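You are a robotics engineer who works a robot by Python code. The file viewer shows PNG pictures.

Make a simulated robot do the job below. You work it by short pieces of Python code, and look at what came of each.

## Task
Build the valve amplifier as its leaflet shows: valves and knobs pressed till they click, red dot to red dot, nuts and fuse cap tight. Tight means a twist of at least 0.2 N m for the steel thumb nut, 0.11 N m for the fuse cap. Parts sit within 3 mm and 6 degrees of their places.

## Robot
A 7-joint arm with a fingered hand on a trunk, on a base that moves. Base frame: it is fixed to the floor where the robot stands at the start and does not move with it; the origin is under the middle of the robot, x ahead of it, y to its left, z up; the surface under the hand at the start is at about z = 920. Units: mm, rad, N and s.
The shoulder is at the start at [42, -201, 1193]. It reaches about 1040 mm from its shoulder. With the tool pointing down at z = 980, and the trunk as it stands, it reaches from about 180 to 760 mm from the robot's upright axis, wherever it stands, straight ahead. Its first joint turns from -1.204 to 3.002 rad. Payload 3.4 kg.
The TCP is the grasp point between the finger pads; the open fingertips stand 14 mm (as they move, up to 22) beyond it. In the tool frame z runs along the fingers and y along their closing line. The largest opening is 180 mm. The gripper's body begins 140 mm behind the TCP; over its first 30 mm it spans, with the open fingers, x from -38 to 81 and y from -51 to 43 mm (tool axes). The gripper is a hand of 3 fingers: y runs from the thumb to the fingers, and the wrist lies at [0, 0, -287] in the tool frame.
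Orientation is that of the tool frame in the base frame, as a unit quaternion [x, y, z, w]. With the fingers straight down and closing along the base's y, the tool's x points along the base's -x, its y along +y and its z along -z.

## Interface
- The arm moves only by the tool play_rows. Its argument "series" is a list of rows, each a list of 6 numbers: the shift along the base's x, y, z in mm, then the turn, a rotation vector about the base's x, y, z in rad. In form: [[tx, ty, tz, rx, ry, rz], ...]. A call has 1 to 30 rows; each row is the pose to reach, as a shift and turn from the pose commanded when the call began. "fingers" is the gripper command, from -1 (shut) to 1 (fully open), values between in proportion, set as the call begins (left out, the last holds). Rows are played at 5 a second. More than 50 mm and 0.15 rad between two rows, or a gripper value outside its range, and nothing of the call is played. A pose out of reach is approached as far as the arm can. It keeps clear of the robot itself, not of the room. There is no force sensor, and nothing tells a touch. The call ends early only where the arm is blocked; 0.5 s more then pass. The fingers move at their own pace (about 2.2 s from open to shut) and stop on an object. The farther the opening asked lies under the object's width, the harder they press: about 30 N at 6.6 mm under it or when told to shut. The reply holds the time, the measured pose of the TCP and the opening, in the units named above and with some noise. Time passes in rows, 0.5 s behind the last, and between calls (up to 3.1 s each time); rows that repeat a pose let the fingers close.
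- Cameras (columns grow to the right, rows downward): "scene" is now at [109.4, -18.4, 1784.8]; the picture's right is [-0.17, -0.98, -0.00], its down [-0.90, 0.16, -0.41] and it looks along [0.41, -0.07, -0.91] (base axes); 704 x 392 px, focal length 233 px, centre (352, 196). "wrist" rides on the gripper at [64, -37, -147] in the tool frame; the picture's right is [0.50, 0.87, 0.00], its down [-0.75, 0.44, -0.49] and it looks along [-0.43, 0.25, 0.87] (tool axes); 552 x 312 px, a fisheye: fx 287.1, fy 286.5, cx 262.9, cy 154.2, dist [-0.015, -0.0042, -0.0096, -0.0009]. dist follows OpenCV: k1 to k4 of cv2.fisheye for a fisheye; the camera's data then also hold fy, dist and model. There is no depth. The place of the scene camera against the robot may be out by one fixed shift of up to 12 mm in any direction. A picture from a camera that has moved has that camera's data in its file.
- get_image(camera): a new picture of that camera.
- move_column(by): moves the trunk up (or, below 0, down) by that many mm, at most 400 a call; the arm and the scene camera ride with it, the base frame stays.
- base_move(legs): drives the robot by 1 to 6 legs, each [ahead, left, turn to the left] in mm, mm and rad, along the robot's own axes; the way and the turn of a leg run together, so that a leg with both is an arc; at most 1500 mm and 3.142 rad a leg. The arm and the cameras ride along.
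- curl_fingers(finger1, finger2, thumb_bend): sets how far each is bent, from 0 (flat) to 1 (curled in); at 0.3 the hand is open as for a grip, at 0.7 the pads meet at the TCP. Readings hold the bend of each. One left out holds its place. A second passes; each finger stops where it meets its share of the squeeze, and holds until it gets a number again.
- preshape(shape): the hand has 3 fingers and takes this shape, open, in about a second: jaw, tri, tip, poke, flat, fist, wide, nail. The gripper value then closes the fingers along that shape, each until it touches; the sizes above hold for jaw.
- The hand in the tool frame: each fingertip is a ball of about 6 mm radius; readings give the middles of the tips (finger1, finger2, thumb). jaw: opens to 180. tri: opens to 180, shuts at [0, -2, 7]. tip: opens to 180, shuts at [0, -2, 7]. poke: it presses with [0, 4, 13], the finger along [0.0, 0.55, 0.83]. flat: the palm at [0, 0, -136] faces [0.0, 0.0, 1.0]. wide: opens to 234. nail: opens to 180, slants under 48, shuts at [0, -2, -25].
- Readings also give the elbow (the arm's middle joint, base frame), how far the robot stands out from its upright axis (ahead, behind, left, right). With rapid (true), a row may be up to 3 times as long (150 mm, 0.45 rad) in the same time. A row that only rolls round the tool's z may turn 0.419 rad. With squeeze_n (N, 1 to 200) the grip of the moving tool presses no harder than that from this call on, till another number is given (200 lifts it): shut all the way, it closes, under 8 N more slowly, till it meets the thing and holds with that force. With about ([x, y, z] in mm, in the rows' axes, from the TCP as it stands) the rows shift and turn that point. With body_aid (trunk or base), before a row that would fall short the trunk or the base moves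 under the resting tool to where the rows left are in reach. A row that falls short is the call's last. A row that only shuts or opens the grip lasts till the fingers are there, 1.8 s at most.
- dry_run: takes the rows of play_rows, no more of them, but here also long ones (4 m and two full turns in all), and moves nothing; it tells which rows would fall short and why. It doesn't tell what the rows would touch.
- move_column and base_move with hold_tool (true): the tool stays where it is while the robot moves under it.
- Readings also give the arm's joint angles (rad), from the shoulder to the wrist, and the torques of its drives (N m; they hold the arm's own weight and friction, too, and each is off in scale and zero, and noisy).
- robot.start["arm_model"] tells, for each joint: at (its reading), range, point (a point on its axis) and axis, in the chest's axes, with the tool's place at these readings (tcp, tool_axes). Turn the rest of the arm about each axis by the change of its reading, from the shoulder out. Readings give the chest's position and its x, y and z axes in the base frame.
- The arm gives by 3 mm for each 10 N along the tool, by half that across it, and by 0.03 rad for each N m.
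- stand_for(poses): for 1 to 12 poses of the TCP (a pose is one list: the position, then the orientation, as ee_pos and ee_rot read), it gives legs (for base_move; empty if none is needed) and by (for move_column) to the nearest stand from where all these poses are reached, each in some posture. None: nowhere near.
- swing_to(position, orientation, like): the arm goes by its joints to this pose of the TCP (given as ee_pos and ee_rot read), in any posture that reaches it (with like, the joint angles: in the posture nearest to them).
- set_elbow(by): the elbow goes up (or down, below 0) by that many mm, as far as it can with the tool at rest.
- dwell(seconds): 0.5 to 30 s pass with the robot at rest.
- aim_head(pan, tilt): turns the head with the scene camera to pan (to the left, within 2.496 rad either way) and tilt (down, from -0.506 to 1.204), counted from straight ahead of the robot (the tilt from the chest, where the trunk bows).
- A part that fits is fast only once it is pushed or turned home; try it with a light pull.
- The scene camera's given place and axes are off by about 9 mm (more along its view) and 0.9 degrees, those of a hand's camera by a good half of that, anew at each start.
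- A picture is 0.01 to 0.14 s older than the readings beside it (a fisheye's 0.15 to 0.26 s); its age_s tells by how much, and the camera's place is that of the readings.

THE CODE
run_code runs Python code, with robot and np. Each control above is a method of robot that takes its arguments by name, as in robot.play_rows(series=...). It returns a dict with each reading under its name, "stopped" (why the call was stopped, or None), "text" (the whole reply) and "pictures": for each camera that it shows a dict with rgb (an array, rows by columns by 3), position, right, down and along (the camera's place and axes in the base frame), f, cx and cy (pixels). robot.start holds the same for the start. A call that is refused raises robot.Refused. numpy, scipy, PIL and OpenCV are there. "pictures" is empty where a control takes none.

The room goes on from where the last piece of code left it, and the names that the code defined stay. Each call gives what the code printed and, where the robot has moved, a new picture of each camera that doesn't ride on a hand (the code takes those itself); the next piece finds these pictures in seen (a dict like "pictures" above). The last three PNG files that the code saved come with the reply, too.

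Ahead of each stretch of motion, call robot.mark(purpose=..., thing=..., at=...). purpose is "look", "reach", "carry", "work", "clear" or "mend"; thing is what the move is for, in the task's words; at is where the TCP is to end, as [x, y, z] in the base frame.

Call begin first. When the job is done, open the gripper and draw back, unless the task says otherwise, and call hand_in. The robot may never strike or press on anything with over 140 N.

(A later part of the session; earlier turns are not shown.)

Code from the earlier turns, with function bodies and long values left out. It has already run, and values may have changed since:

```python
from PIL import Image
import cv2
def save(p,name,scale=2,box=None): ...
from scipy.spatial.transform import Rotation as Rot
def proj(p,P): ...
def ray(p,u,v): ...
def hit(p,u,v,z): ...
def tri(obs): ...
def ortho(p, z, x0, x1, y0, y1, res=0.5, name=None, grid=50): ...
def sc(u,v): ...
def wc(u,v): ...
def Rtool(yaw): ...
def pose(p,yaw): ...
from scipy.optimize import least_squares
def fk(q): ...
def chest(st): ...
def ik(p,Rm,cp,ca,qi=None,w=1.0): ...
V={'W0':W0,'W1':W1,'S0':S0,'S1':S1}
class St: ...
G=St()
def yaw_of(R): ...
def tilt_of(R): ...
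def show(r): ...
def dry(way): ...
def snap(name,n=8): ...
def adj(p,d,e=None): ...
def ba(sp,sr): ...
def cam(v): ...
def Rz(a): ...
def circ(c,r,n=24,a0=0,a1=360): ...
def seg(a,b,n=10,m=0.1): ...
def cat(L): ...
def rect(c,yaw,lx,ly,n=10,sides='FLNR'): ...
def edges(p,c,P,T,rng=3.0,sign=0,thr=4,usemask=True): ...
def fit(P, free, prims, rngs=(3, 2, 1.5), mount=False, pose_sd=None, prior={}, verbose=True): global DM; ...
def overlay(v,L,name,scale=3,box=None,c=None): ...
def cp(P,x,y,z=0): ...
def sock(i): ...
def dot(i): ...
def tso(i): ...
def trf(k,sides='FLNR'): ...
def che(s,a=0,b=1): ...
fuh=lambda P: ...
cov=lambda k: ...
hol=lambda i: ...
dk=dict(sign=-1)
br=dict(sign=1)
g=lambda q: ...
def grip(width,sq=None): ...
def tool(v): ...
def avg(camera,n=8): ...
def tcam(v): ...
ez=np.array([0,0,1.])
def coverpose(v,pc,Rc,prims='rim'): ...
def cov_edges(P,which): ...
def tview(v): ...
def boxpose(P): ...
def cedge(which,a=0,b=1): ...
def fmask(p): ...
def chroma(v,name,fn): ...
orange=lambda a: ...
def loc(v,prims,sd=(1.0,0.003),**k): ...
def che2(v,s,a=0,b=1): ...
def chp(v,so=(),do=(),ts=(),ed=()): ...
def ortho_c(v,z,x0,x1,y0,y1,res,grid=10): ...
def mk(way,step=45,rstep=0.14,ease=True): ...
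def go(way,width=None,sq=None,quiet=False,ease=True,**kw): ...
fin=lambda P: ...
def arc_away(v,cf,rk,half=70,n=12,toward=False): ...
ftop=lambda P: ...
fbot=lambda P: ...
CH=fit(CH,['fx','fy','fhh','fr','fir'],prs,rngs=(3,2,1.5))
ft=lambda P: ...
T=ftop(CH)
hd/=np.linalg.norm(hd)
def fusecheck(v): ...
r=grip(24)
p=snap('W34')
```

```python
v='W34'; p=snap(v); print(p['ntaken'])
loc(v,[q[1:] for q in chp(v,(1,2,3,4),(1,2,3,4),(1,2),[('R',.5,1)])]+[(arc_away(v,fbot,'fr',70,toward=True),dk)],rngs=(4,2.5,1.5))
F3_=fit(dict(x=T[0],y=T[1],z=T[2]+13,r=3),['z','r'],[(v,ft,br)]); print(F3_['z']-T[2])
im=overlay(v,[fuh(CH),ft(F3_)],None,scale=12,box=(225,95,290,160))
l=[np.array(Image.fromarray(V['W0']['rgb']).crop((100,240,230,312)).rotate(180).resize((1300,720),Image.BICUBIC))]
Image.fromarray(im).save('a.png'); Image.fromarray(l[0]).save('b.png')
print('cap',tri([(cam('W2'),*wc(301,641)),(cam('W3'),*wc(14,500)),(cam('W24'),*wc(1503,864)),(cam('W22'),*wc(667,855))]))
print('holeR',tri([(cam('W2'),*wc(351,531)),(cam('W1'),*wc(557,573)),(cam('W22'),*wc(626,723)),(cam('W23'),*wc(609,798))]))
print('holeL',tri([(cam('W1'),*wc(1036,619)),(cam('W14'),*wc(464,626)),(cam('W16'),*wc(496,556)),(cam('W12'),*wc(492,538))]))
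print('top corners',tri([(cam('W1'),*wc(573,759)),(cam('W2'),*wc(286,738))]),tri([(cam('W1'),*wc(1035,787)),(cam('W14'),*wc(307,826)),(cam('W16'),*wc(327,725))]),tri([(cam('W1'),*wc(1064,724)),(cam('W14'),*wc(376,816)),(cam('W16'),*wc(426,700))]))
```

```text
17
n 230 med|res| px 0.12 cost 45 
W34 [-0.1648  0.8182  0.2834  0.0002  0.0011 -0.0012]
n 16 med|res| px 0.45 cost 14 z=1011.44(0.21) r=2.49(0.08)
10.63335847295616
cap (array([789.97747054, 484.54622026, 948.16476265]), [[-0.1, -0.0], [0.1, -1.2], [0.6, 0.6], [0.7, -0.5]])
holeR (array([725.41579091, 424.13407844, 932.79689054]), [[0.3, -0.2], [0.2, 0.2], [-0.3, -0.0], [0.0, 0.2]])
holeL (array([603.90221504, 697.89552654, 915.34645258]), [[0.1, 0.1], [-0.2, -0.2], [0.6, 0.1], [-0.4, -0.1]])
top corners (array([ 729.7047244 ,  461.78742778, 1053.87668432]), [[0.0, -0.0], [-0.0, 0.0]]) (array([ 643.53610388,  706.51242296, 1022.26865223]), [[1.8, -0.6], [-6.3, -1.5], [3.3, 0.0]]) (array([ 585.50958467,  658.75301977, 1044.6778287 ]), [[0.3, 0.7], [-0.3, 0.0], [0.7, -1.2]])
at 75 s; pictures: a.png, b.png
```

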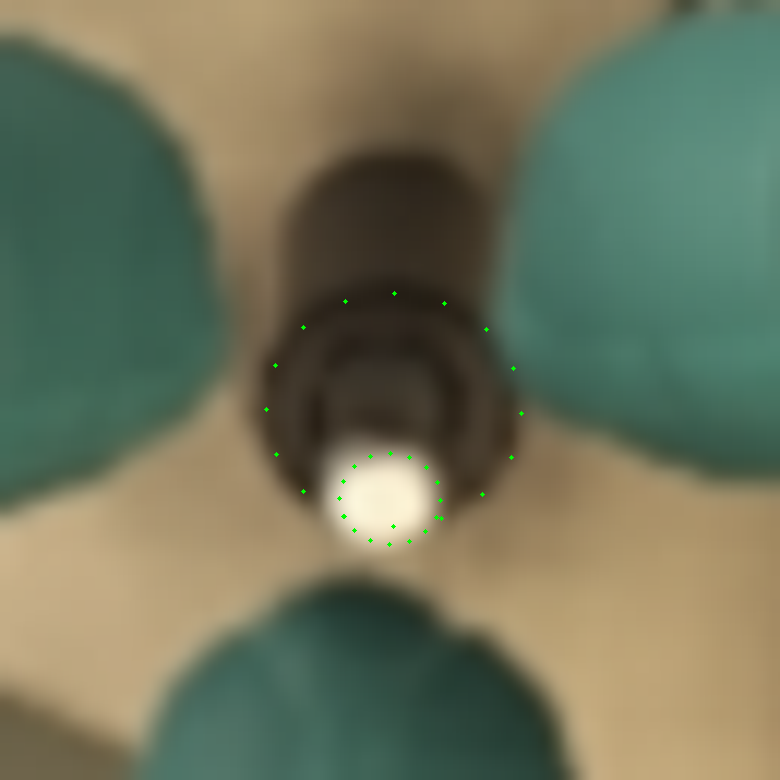

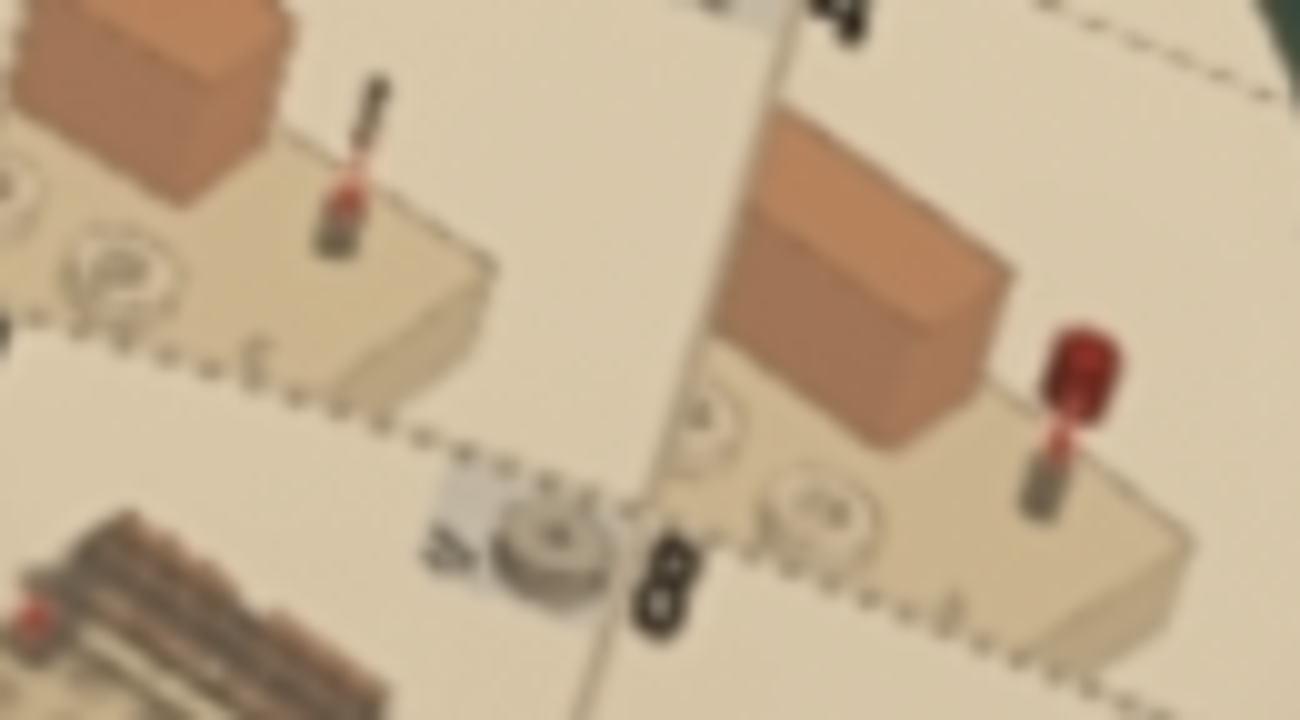

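```python
def onplane(v,u,w,az,off=0):
    c=tcam(v); rad=np.array([np.cos(np.radians(az)),np.sin(np.radians(az)),0]); n=np.array([-rad[1],rad[0],0]); n*=np.sign(n@c['position'])
    D=ray(c,u,w); t=(off-n@c['position'])/(n@D); X=c['position']+t*D; return np.array([X@rad,X[2]]).round(1)
for nm,v,a,off in [('distal','W24',(993,307),8),('mid','W24',(1192,400),9),('distal0','W29',(933,337),8),('mid0','W29',(1133,418),9),('distal94','W17',(1140,246),8),('mid94','W17',(1329,371),9)]:
    print(nm,onplane(v,*wc(*a),30,off))
def sideview(v,az,res=0.15,off=0):
    c=tcam(v); rad=np.array([np.cos(np.radians(az)),np.sin(np.radians(az)),0]); n=np.array([-rad[1],rad[0],0]); n*=np.sign(n@c['position'])
    rs=np.arange(0,105,res); zs=np.arange(-100,25,res); Z,Rr=np.meshgrid(zs,rs,indexing='ij'); uv=proj(c,Rr[...,None]*rad+Z[...,None]*ez+off*n).astype(np.float32)
    im=np.ascontiguousarray(cv2.remap(c['rgb'],uv[...,0],uv[...,1],cv2.INTER_CUBIC))
    for z in range(-100,25,10):
        cv2.putText(im,str(z),(2,int((z+100)/res)+4),0,0.4,(0,255,255),1)
        for x in range(0,105,10): cv2.drawMarker(im,(int(x/res),int((z+100)/res)),(0,255,255),0,5,1)
    for x in range(10,105,10): cv2.putText(im,str(x),(int(x/res)-6,12),0,0.4,(0,255,255),1)
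    return im
Image.fromarray(np.hstack([sideview('W24',30),sideview('W24',-90)])).save('a.png')
save(V['S2'],'b.png',12,(335,110,435,210))
```

```text
distal [ 46.3 -23.1]
mid [ 58.9 -72. ]
distal0 [ 35.8 -22.9]
mid0 [ 52.5 -69.9]
distal94 [ 70.8 -27.6]
mid94 [ 72.6 -78.9]
at 75 s; pictures: a.png, b.png
```

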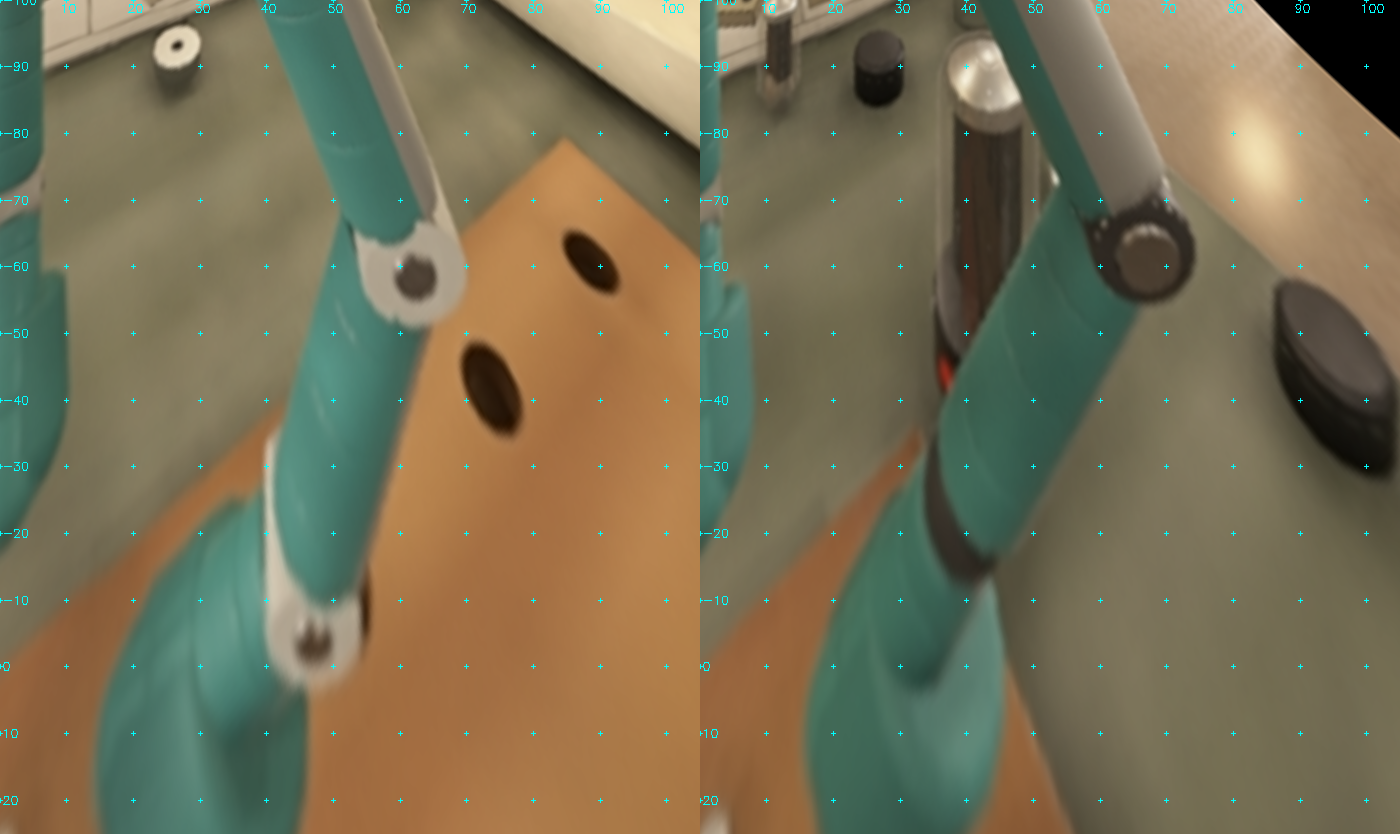

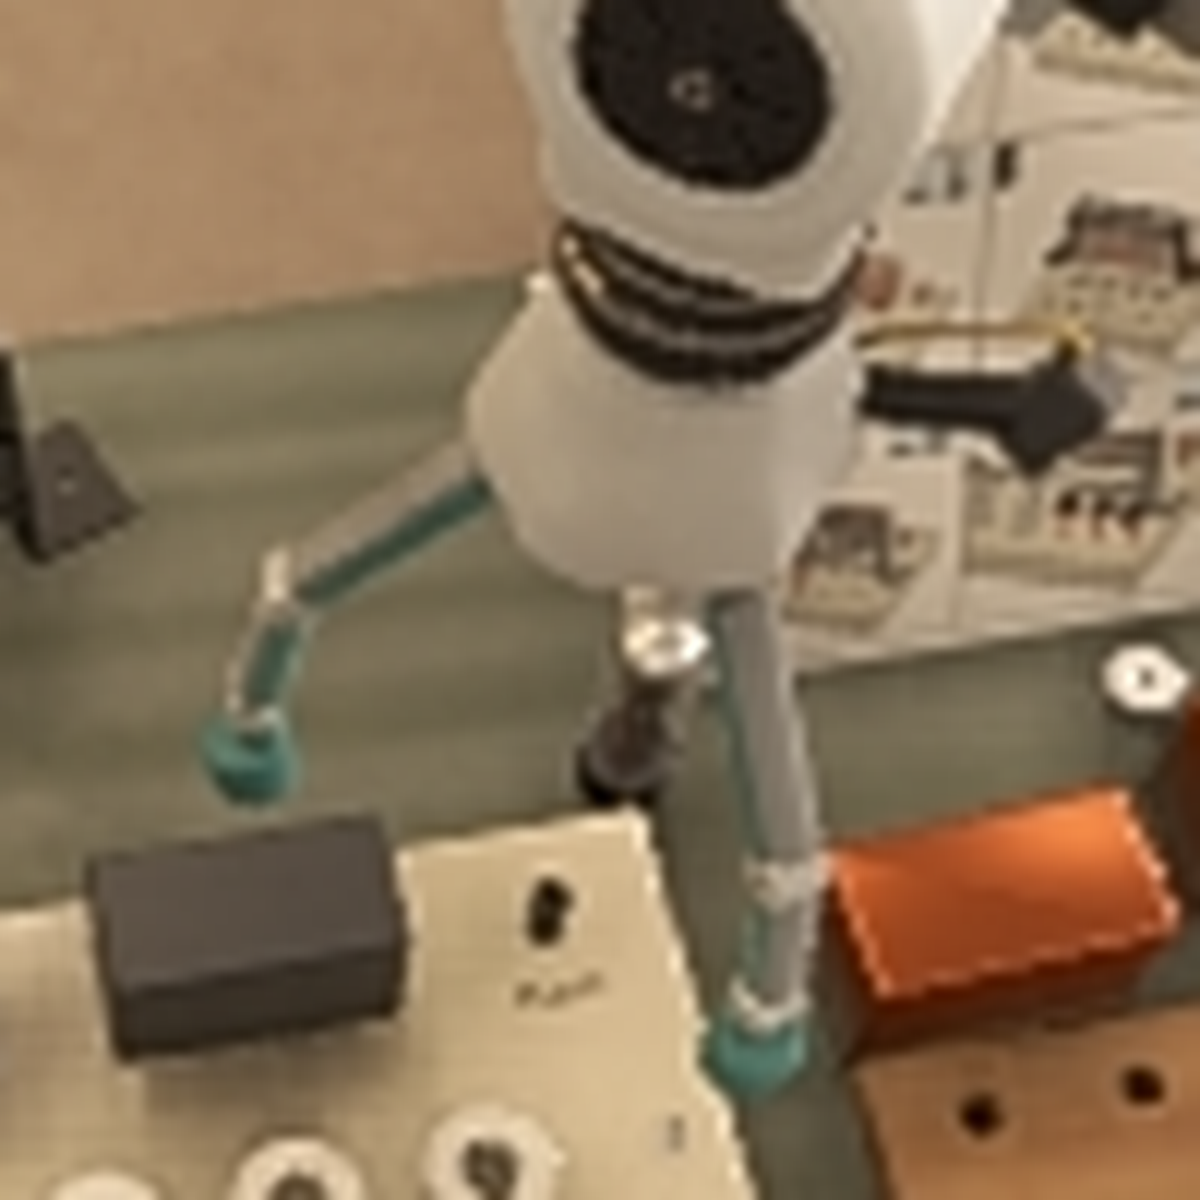

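```python
def dry1(p,yaw):
    R1=Rtool(yaw); d=np.array(p)-G.p; a=np.radians(yaw-yaw_of(G.R))
    print(p,yaw,robot.dry_run(series=[[float(d[0]),float(d[1]),float(d[2]),0,0,float(a)]])['text'].split('\n')[0])
for z in (950,980,1010): dry1((790,484.5,z),95)
for zs in [(950,),(950,990),(950,1040)]:
    print(zs,robot.stand_for(poses=[pose((790,484.5,z),215) for z in zs]+[pose((504,287,1020),0),pose((504,287,1060),300)])['text'])
S=avg('scene',10); V['S35']=S
save(S,'a.png',7,(270,240,440,350))
print(S['position'])
for a in [(316,290),(322,287),(331,290),(362,281),(368,279),(376,281)]: print(a,hit(S,*a,60).round())
for a in [(250,299),(305,284.5),(380,263.5)]: print(a,hit(S,*a,0).round(),hit(S,*a,100).round())
```

```text
(790, 484.5, 950) 95 would fall short: row 1 (row 1: joint 4 at its end (1 is at the shoulder); short by 39.0 mm and 0.175 rad; the last pose is in reach with the trunk moved by -150.0 mm; with body_aid the robot looks for a place from which the rows are in reach)
(790, 484.5, 980) 95 would fall short: row 1 (row 1: joint 4 at its end (1 is at the shoulder); short by 41.0 mm and 0.175 rad; the last pose is in reach with the trunk moved by -150.0 mm; with body_aid the robot looks for a place from which the rows are in reach)
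(790, 484.5, 1010) 95 would fall short: row 1 (row 1: joint 4 at its end (1 is at the shoulder); short by 43.0 mm and 0.192 rad; no clear posture reaches the last pose from here; it does with the base 100.0 mm ahead and 0.0 to the left; it does with the tool turned by [0.052, -0.524, 0.0] rad about the base axes; with body_aid the robot looks for a place from which the rows are in reach)
(950,) legs: [[0.0, 0.0, 1.571]]
by: 0.0
(950, 990) legs: [[0.0, 0.0, 1.571]]
by: 0.0
(950, 1040) legs: [[0.0, 0.0, 1.571]]
by: 100.0
[  95.5  441.3 1789.2]
(316, 290) [193. 688.  60.]
(322, 287) [208. 645.  60.]
(331, 290) [182. 585.  60.]
(362, 281) [218. 365.  60.]
(368, 279) [226. 321.  60.]
(376, 281) [208. 268.  60.]
(250, 299) [ 186. 1161.    0.] [ 181. 1121.  100.]
(305, 284.5) [241. 773.   0.] [233. 755. 100.]
(380, 263.5) [330. 214.   0.] [317. 227. 100.]
at 75 s; pictures: scene, a.png
```

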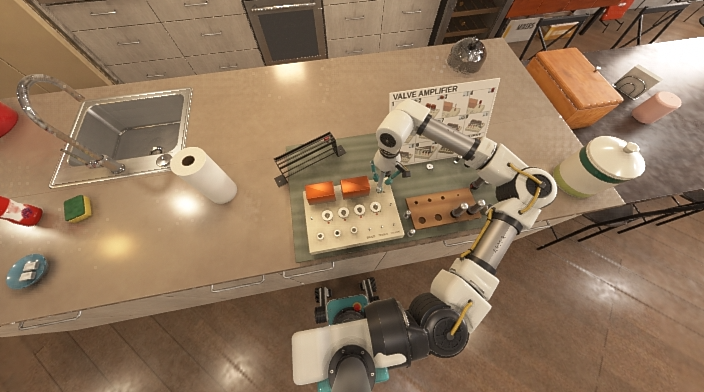

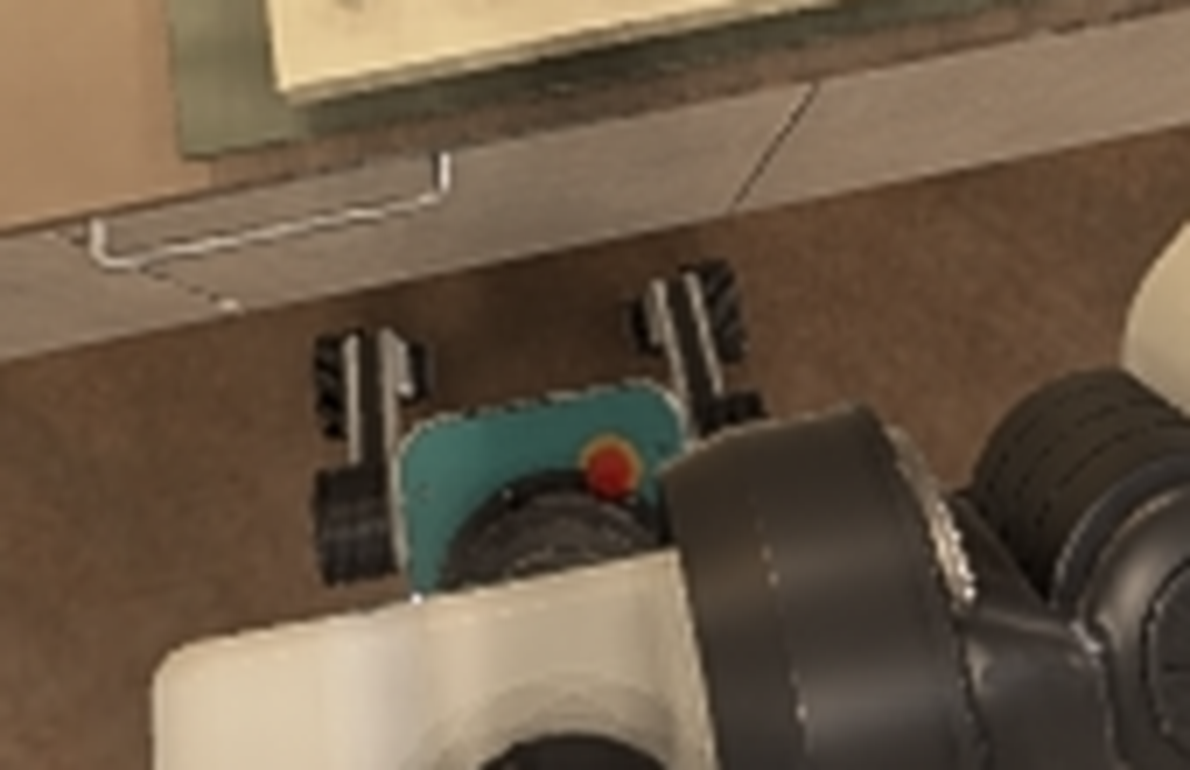

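```python
r=go([((G.p[0]+2,G.p[1]-2,1060),5,25)],ease=False)
robot.mark(purpose='reach',thing='fuse cap',at=[790,484,950])
r=go([((560,310,1080),25),((680,365,1050),95)],width=50,ease=False)
m0=np.array(r['robot x, y, heading'])
r=robot.base_move(legs=[[22,0,0]]); m1=np.array(r['robot x, y, heading']); print(m0,m1); G.p=G.p+np.r_[m1[:2]-m0[:2],0]; G.R=Rot.from_euler('z',m1[2]-m0[2])*G.R; show(r)
r=robot.move_column(by=-130,hold_tool=True); G.r=r; show(r); print(r['text'])
p=snap('W35'); save(p,'a.png',3)
```

```text
t 75.6 pos [503.5, 282.1, 1059.0] err [-3.4  0.  -1. ] yaw 4.8 tilt [ 0.01 -0.23] w 24.4 bend [0.65, 0.65, 0.64] q [ 2.    0.9  -1.66  1.72 -1.33  1.73  2.39] elb [311.6, -5.7, 1287.9]  
t 78.7 pos [679.1, 364.8, 1050.5] err [-0.9 -0.2  0.5] yaw 94.6 tilt [-0.08 -0.08] w 49.9 bend [0.59, 0.59, 0.59] q [ 1.89  0.44 -1.63  0.96 -1.42  1.74  0.51] elb [403.2, 147.2, 1279.4]  
[-10.6   454.9     0.073] [  9.    456.1     0.074]
t 80.0 pos [701.0, 367.1, 1050.4] err [1.4 0.9 0.4] yaw 95.3 tilt [0. 0.] w 49.9 bend [0.59, 0.59, 0.59] q [ 1.89  0.45 -1.63  0.97 -1.42  1.73  0.51] elb [424.8, 146.4, 1277.9]  
t 82.8 pos [700.8, 366.8, 1051.3] err [1.2 0.6 1.3] yaw 95.3 tilt [0.16 0.01] w 49.9 bend [0.59, 0.59, 0.59] q [ 2.23  0.45 -1.54  0.99 -1.37  1.95  0.56] elb [456.4, 140.7, 1205.4]  
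t: 82.8
ee_pos: [700.8, 366.8, 1051.3]
ee_rot: [0.739, -0.674, 0.001, -0.001]
width: 49.9
shape: jaw
bend: [0.59, 0.59, 0.59]
fingertips: [[26.7, 16.3, 6.5], [-27.9, 15.9, 7.7], [0.5, -32.6, 6.9]]
joint angles: [2.232, 0.454, -1.541, 0.99, -1.37, 1.946, 0.559]
joint torques: [30.48, -1.38, 5.16, -2.2, 0.54, 0.07, 0.19]
elbow: [456.4, 140.7, 1205.4]
trunk travel left (down, up): [-171.0, 372.0]
robot x, y, heading: [9.0, 456.0, 0.074]
stands out: [773.0, 279.0, 253.0, 417.0]
chest position: [88.8, 456.6, 1061.7]
chest axes: [[0.9668, 0.0694, -0.2459], [-0.0707, 0.9975, 0.0036], [0.2455, 0.0139, 0.9693]]
head pan, tilt: [-0.175, 1.141]
at 83 s; pictures: scene, a.png
```

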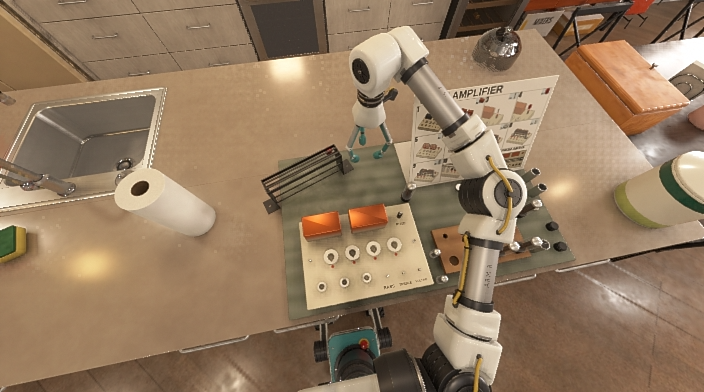

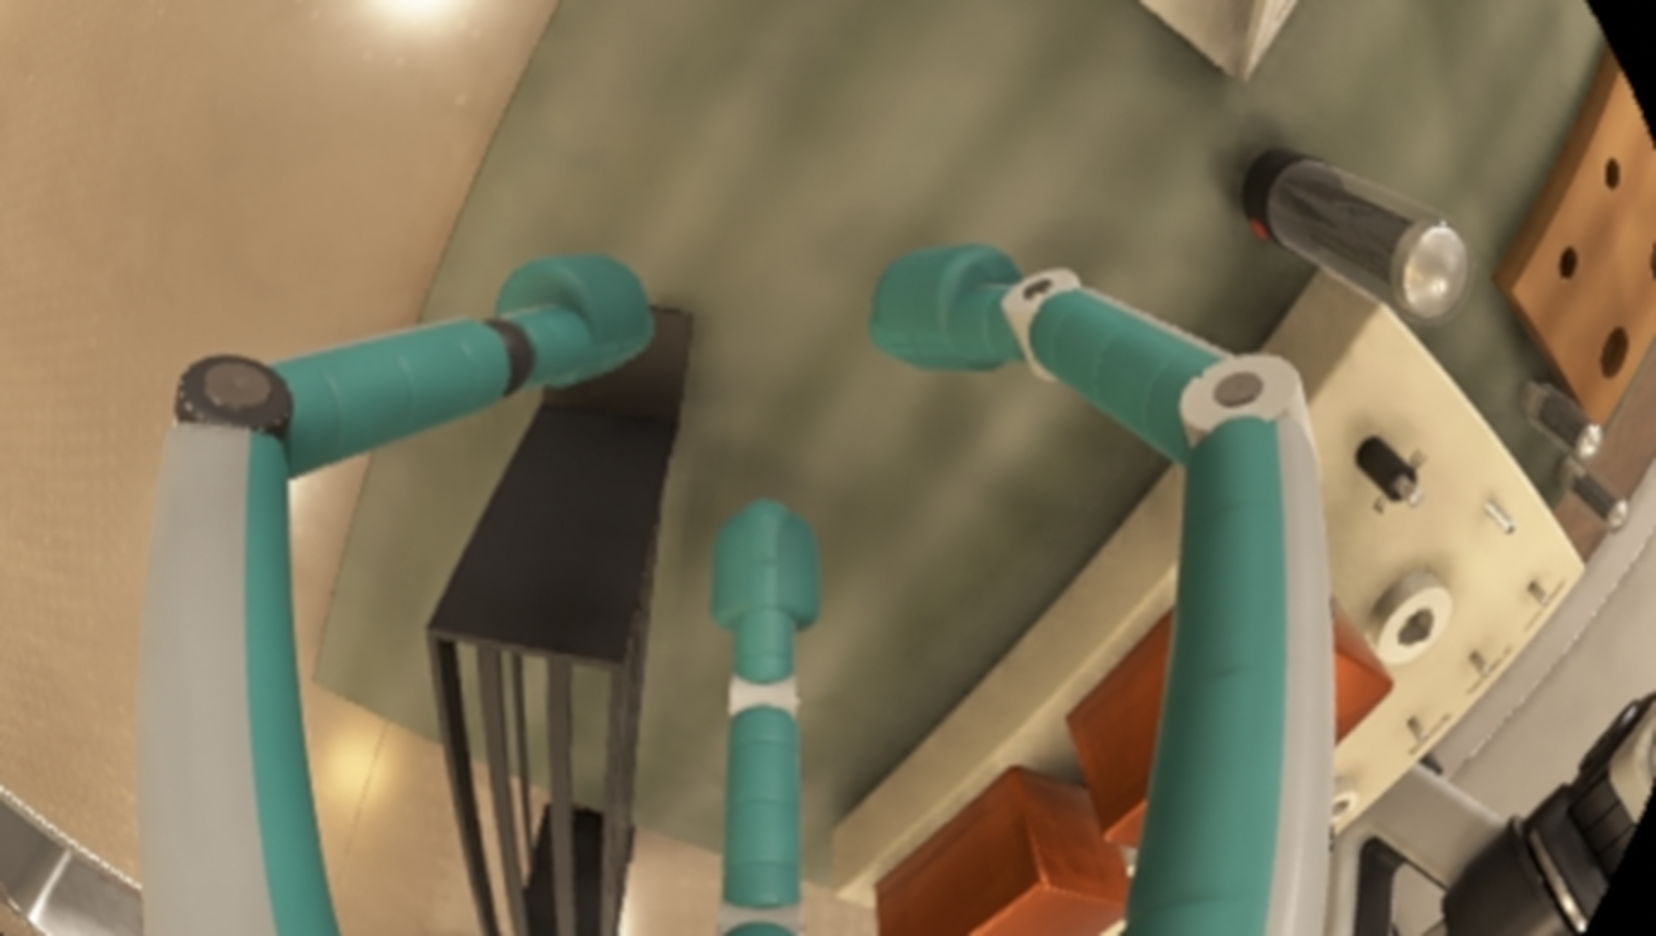

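```python
print(tri([(cam('W35'),*wc(428,632)),(cam('W2'),*wc(283,737)),(cam('W1'),*wc(572,759))]))
print(tri([(cam('W35'),*wc(630,667)),(cam('W1'),*wc(572,686)),(cam('W10'),*wc(297,712))]))
CG=dict(x=664.7,y=561,yaw=23.9,z0=926,zt=1047,w=48,L=130,hp=150,fl=170)
def cg(P,x,y,z): return np.array([P['x'],P['y'],0])+Rz(P['yaw'])@np.array([x,y,0.])+[0,0,z]
def cagelines(P):
    w=P['w']/2;L=[]
    for s in (-1,1):
        L+=[seg(cg(P,-w,s*P['L'],P['zt']),cg(P,w,s*P['L'],P['zt']),8,0),seg(cg(P,-w,s*P['fl'],P['z0']),cg(P,w,s*P['fl'],P['z0']),8,0),circ(cg(P,0,s*P['hp'],P['z0']),3,8)]
        for t in (-w,w): L+=[seg(cg(P,t,s*P['L'],P['z0']),cg(P,t,s*P['L'],P['zt']),12,0),seg(cg(P,t,s*P['L'],P['z0']),cg(P,t,s*P['fl'],P['z0']),6,0)]
        L+=[seg(cg(P,s*w,-P['L'],P['zt']),cg(P,s*w,P['L'],P['zt']),30,0)]
    return L
overlay('W35',cagelines(CG),'a.png');overlay('W1',cagelines(CG),'b.png',box='auto');
```

```text
(array([ 733.36449081,  462.45321244, 1051.45223382]), [[-0.2, 0.6], [-0.0, -0.5], [0.1, 0.2]])
(array([ 687.91042798,  440.95673033, 1050.91746974]), [[-0.3, 0.4], [-0.5, 1.0], [2.6, -1.6]])
box (160, 160, 375, 281) scale 6.512
at 83 s; pictures: a.png, b.png
```

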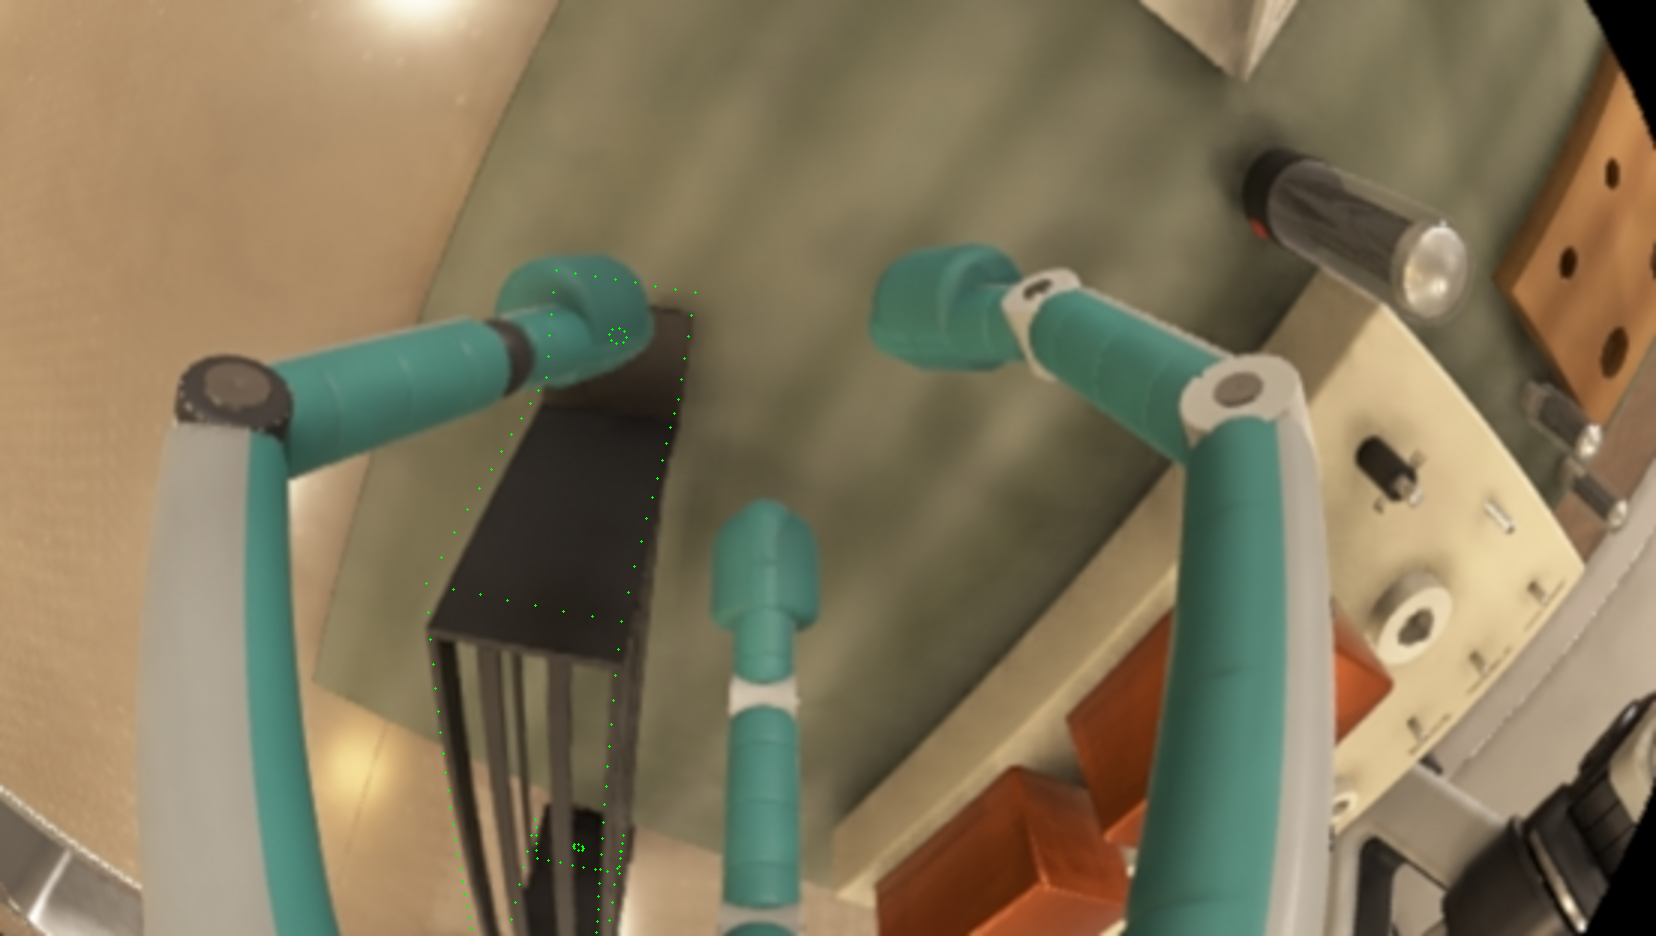

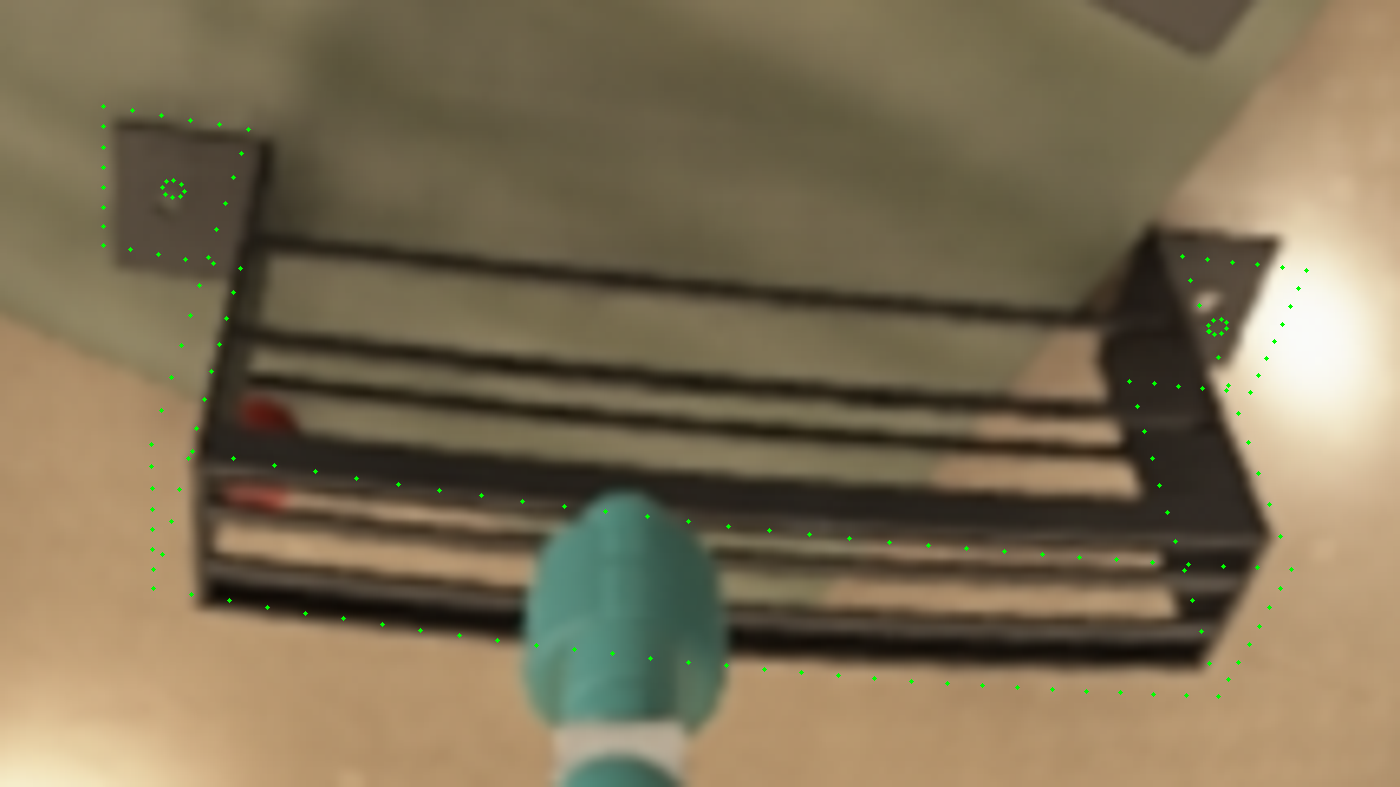

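```python
CO={'W1':dict(tRN=(572,686),tRF=(572,759),tLN=(1064,724),tLF=(1035,787),fRN=(532,536),fRF=(533,601),fLN=(1070,590),hR=(557,573),hL=(1036,619),bLN=(1012,586)),
'W35':dict(tRF=(428,632),tRN=(630,667),fRN=(693,312),bRF=(540,404),bRN=(679,424)),
'W2':dict(tRF=(283,737),fRF=(310,531),fRN=(358,489),hR=(351,531)),
'W14':dict(tLN=(376,816),fLN=(531,637),hL=(464,626)),
'W16':dict(tLN=(426,700),fLN=(558,568),hL=(496,556)),
'W22':dict(fRN=(594,680),fRF=(594,750),hR=(626,723))}
def cgp(P,k):
    s={'R':-1,'L':1}[k[1]]
    if k[0]=='h': return cg(P,0,s*P['hp'],P['z0'])
    t={'N':-1,'F':1}[k[2]]*P['w']/2
    return cg(P,t,s*(P['fl'] if k[0]=='f' else P['L']),P['zt'] if k[0]=='t' else P['z0'])
ks=list(CG)
def f(x):
    P=dict(zip(ks,x)); return np.concatenate([proj(cam(v),cgp(P,k))-wc(*uv) for v,o in CO.items() for k,uv in o.items()])
s=least_squares(f,[CG[k] for k in ks],loss='soft_l1'); CG=dict(zip(ks,s.x)); print({k:round(v,1) for k,v in CG.items()},np.abs(s.fun).mean())
def hand(width):
    rt=width/2+6; pts=[]
    dist=np.interp(rt,[6.5,20.6,53,96],[35,46.3,70.8,102]); dz=np.interp(rt,[6.5,20.6,53,96],[-23,-23,-27.6,-32]); md=np.interp(rt,[6.5,20.6,53,96],[52,59,72.6,90]); mz=np.interp(rt,[6.5,20.6,53,96],[-70,-72,-79,-85])
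    ch_=[(rt,7,6.5),(rt+(dist-rt)*.33,-0.5,11.5),(rt+(dist-rt)*.55,-8,11.5),(dist,dz,8),((dist+md)/2,(dz+mz)/2,8),(md,mz,10),((md+30)/2,(mz-140)/2,9)]
    for az in (30,150,270):
        for i in range(len(ch_)-1):
            for t in (0,.33,.66):
                a,b,c=np.array(ch_[i])*(1-t)+np.array(ch_[i+1])*t; pts.append([a*np.cos(np.radians(az)),a*np.sin(np.radians(az)),b,c])
    pts.append([64,-37,-160,24]); pts.append([0,0,-165,48]); return np.array(pts)
def sd_box(X,c,yaw,h):
    q=np.abs((X-c)@Rz(yaw))-h; return np.linalg.norm(np.maximum(q,0),axis=-1)+np.minimum(q.max(-1),0)
def sd_cyl(X,c,r,ztop):
    q=np.stack([np.linalg.norm(X[...,:2]-np.array(c[:2]),axis=-1)-r,X[...,2]-ztop],-1); return np.linalg.norm(np.maximum(q,0),axis=-1)+np.minimum(q.max(-1),0)
OB={'cage':lambda X:sd_box(X,cg(CG,0,0,(CG['z0']+CG['zt'])/2),CG['yaw'],np.array([CG['w']/2,CG['L'],(CG['zt']-CG['z0'])/2])),
'covR':lambda X:sd_box(X,cp(CH,82,-30,29),5,np.array([27,50,29])),'covL':lambda X:sd_box(X,cp(CH,82,100,29),5,np.array([27,50,29])),
'chassis':lambda X:sd_box(X,cp(CH,0,0,-26),5,np.array([120,170,26])),'v3':lambda X:sd_cyl(X,(581,249),17,1022)}
def clear(p,yaw,width,skip=()):
    h=hand(width); R=yaw if isinstance(yaw,Rot) else Rtool(yaw); X=R.apply(h[:,:3])+p
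    d={k:(f(X)-h[:,3]).min() for k,f in OB.items() if k not in skip}; k=min(d,key=d.get); return k,round(float(d[k]),1)
def clearway(way,width,skip=()):
    rows,_,_=mk(way,ease=False); out=[]; last=np.zeros(6)
    for rw in rows:
        rw=np.array(rw)
        out.append(min([clear(G.p+(last+(rw-last)*t)[:3],Rot.from_rotvec((last+(rw-last)*t)[3:])*G.R,width,skip) for t in (.33,.66,1)],key=lambda a:a[1])); last=rw
    return out
way=[((795,385,1035),95),((806,440,1005),95),((790,484.5,982),95,25)]
print(clearway(way,42)); dry(way); print(clear(np.array([790,484.5,950]),95,42))
```

```text
{'x': np.float64(659.3), 'y': np.float64(554.9), 'yaw': np.float64(26.4), 'z0': np.float64(932.8), 'zt': np.float64(1051.7), 'w': np.float64(49.6), 'L': np.float64(119.0), 'hp': np.float64(144.7), 'fl': np.float64(161.0)} 1.1308130439986759
[('cage', 22.2), ('cage', 24.7), ('cage', 30.7), ('cage', 27.8), ('cage', 29.3), ('cage', 38.7), ('cage', 39.3), ('cage', 28.7)]
11 would fall short: row 5 (row 5: joint 3, 4 at its end (1 is at the shoulder); short by 11.0 mm and 0.0 rad; another posture of the arm reaches the last pose; with body_aid the robot looks for a place from which the rows are in reach)
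fingertips at the last pose, as now bent (base frame): [[777.0, 457.0, 975.0], [773.0, 511.0, 974.0], [823.0, 488.0, 976.0]]
('cage', 28.7)
at 83 s; pictures: scene
```

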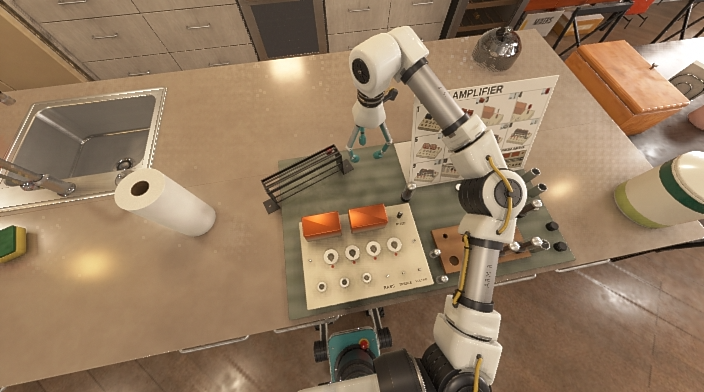

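```python
for way in [[((778,385,1010),95),((793,425,985),95),((790,484.5,975),95,25)],[((775,385,1000),95),((790,425,975),95),((790,484.5,968),95,25),((790,484.5,949),95,10)]]:
    print(clearway(way,42)); dry(way)
```

```text
[('cage', 17.5), ('cage', 19.9), ('cage', 10.4), ('cage', 11.0), ('cage', 21.0), ('cage', 28.5), ('cage', 28.7)]
10 every row is in reach
fingertips at the last pose, as now bent (base frame): [[777.0, 457.0, 968.0], [773.0, 511.0, 967.0], [823.0, 488.0, 969.0]]
[('cage', 16.2), ('cage', 16.5), ('cage', 18.4), ('cage', 5.4), ('cage', 6.2), ('cage', 18.1), ('cage', 27.0), ('cage', 28.7), ('cage', 28.7), ('cage', 28.7)]
13 every row is in reach
fingertips at the last pose, as now bent (base frame): [[777.0, 457.0, 942.0], [773.0, 511.0, 941.0], [823.0, 488.0, 943.0]]
at 83 s; pictures: scene
```

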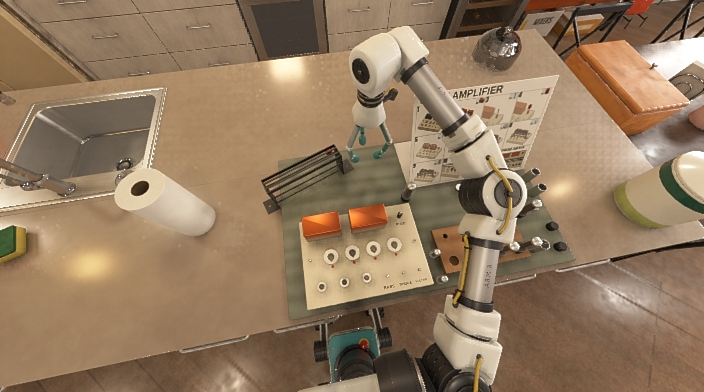

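```python
way=[((778,372,1012),88),((799,412,988),84),((790,484.5,977),92,25)]
cw_=clearway(way,42); print(cw_); dry(way)
if min(c[1] for c in cw_)>12:
    r=go(way,width=42); p=snap('W36'); save(p,'a.png',3)
```

```text
[('cage', 21.0), ('cage', 27.3), ('cage', 24.0), ('cage', 24.5), ('cage', 31.8), ('cage', 35.2), ('cage', 26.6)]
10 every row is in reach
fingertips at the last pose, as now bent (base frame): [[776.0, 458.0, 970.0], [774.0, 512.0, 969.0], [823.0, 486.0, 971.0]]
t 85.7 pos [793.5, 486.7, 978.7] err [3.5 2.2 1.7] yaw 91.9 tilt [ 0.33 -0.16] w 41.2 bend [0.61, 0.61, 0.61] q [ 2.12 -0.04 -1.69  0.24 -1.38  1.83  0.33] elb [481.3, 335.5, 1169.4]
at 86 s; pictures: scene, a.png
```

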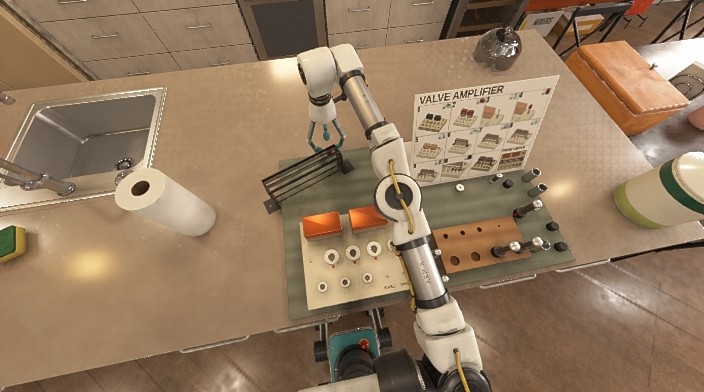

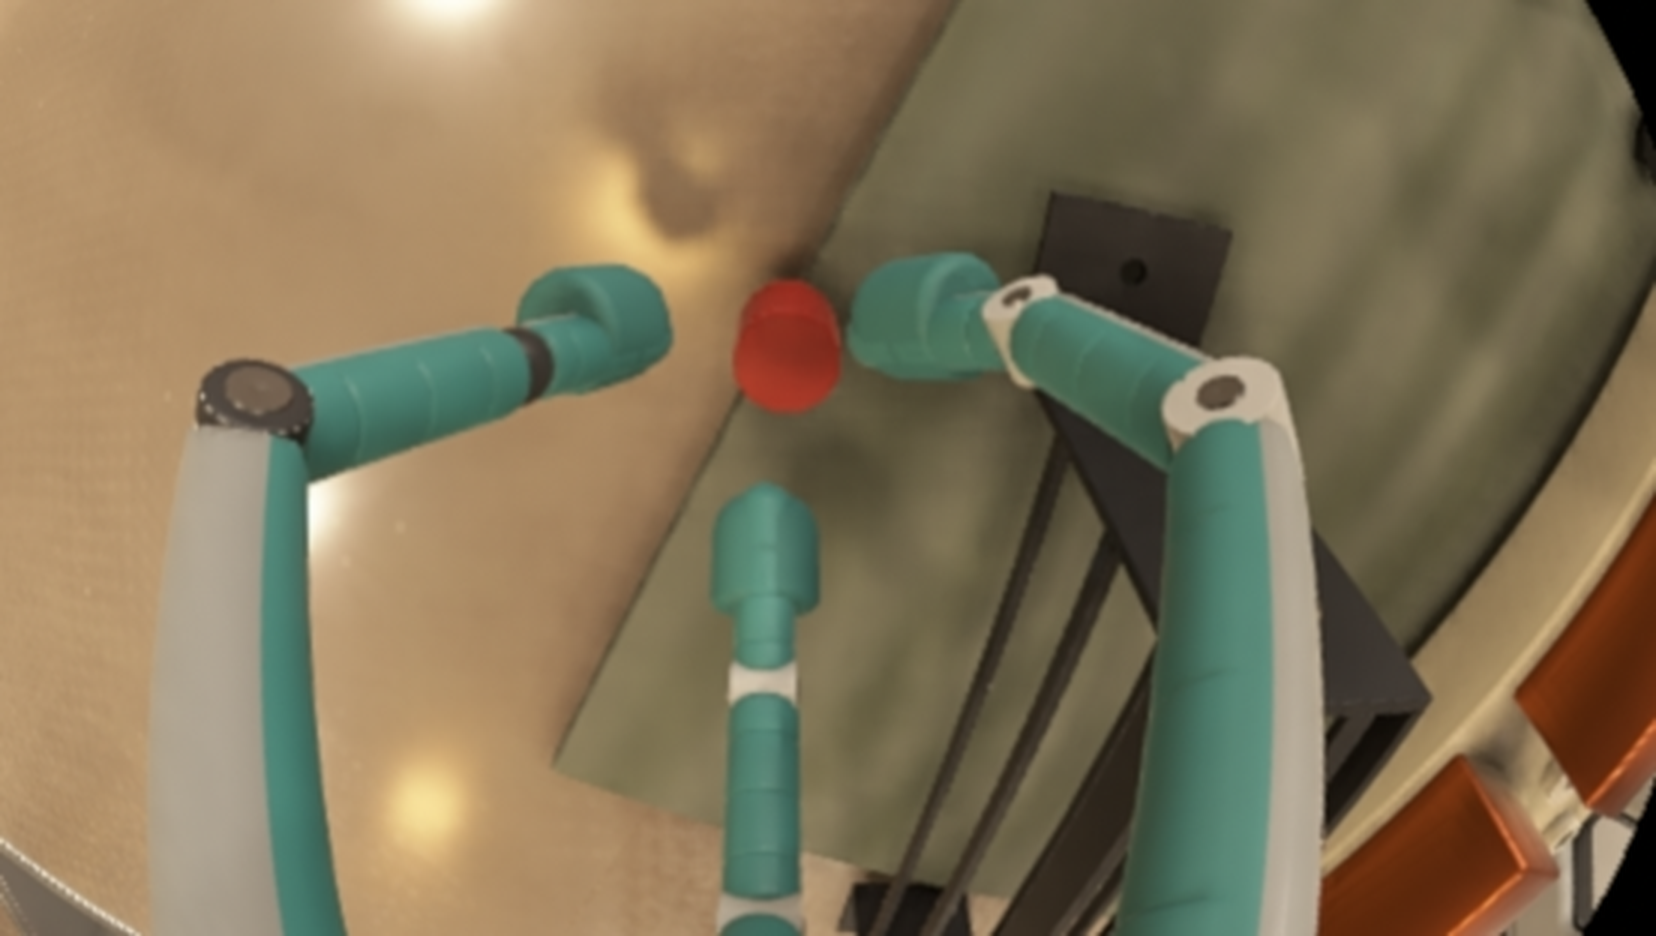

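```python
def cylprims(v,opt={},top=80,bot=70,side=True,pre=''):
    C=V[v]['position']
    ct=lambda P:np.array([P['x'],P['y'],P['zt']]); cb=lambda P:np.array([P['x'],P['y'],P['zb']])
    def sides(P):
        d=ct(P)-C; d[2]=0; D=np.linalg.norm(d); a=np.arctan2(d[1],d[0]); b=np.arccos(-P['r']/D)
        L=[]
        for s in (-1,1):
            o=P['r']*np.array([np.cos(a+s*b),np.sin(a+s*b),0]); A,B=(ct(P)+o,cb(P)+o) if s>0 else (cb(P)+o,ct(P)+o); L.append(seg(A,B,8))
        return cat(L)
    out=[]
    if top: out.append((v,arc_away(v,ct,'r',top,16),opt))
    if bot: out.append((v,arc_away(v,cb,'r',bot,12,toward=True),opt))
    if side: out.append((v,sides,opt))
    return out
K=dict(x=789,y=483,zt=954,zb=929.5,r=11.5)
X=hit(cam('W36'),*wc(787,360),954);K['x'],K['y']=X[:2]
K=fit(K,['x','y','zt','r'],cylprims('W36'),rngs=(4,2.5,1.5))
im=overlay('W36',[q[1](K) for q in cylprims('W36')],None,scale=12,box=(232,82,292,147)); Image.fromarray(np.hstack([im,np.array(Image.fromarray(V['W36']['rgb']).crop((232,82,292,147)).resize((720,780),Image.BICUBIC))])).save('a.png')
tp,R=tool('W36'); print(tp,G.p,tilt_of(R))
```

```text
n 44 med|res| px 0.23 cost 16 x=787.93(0.10) y=482.89(0.16) zt=952.67(0.61) r=11.79(0.10)
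[791.33495127 485.50388551 978.1432892 ] [790.  484.5 977. ] [ 0.24 -0.22]
at 86 s; pictures: a.png
```

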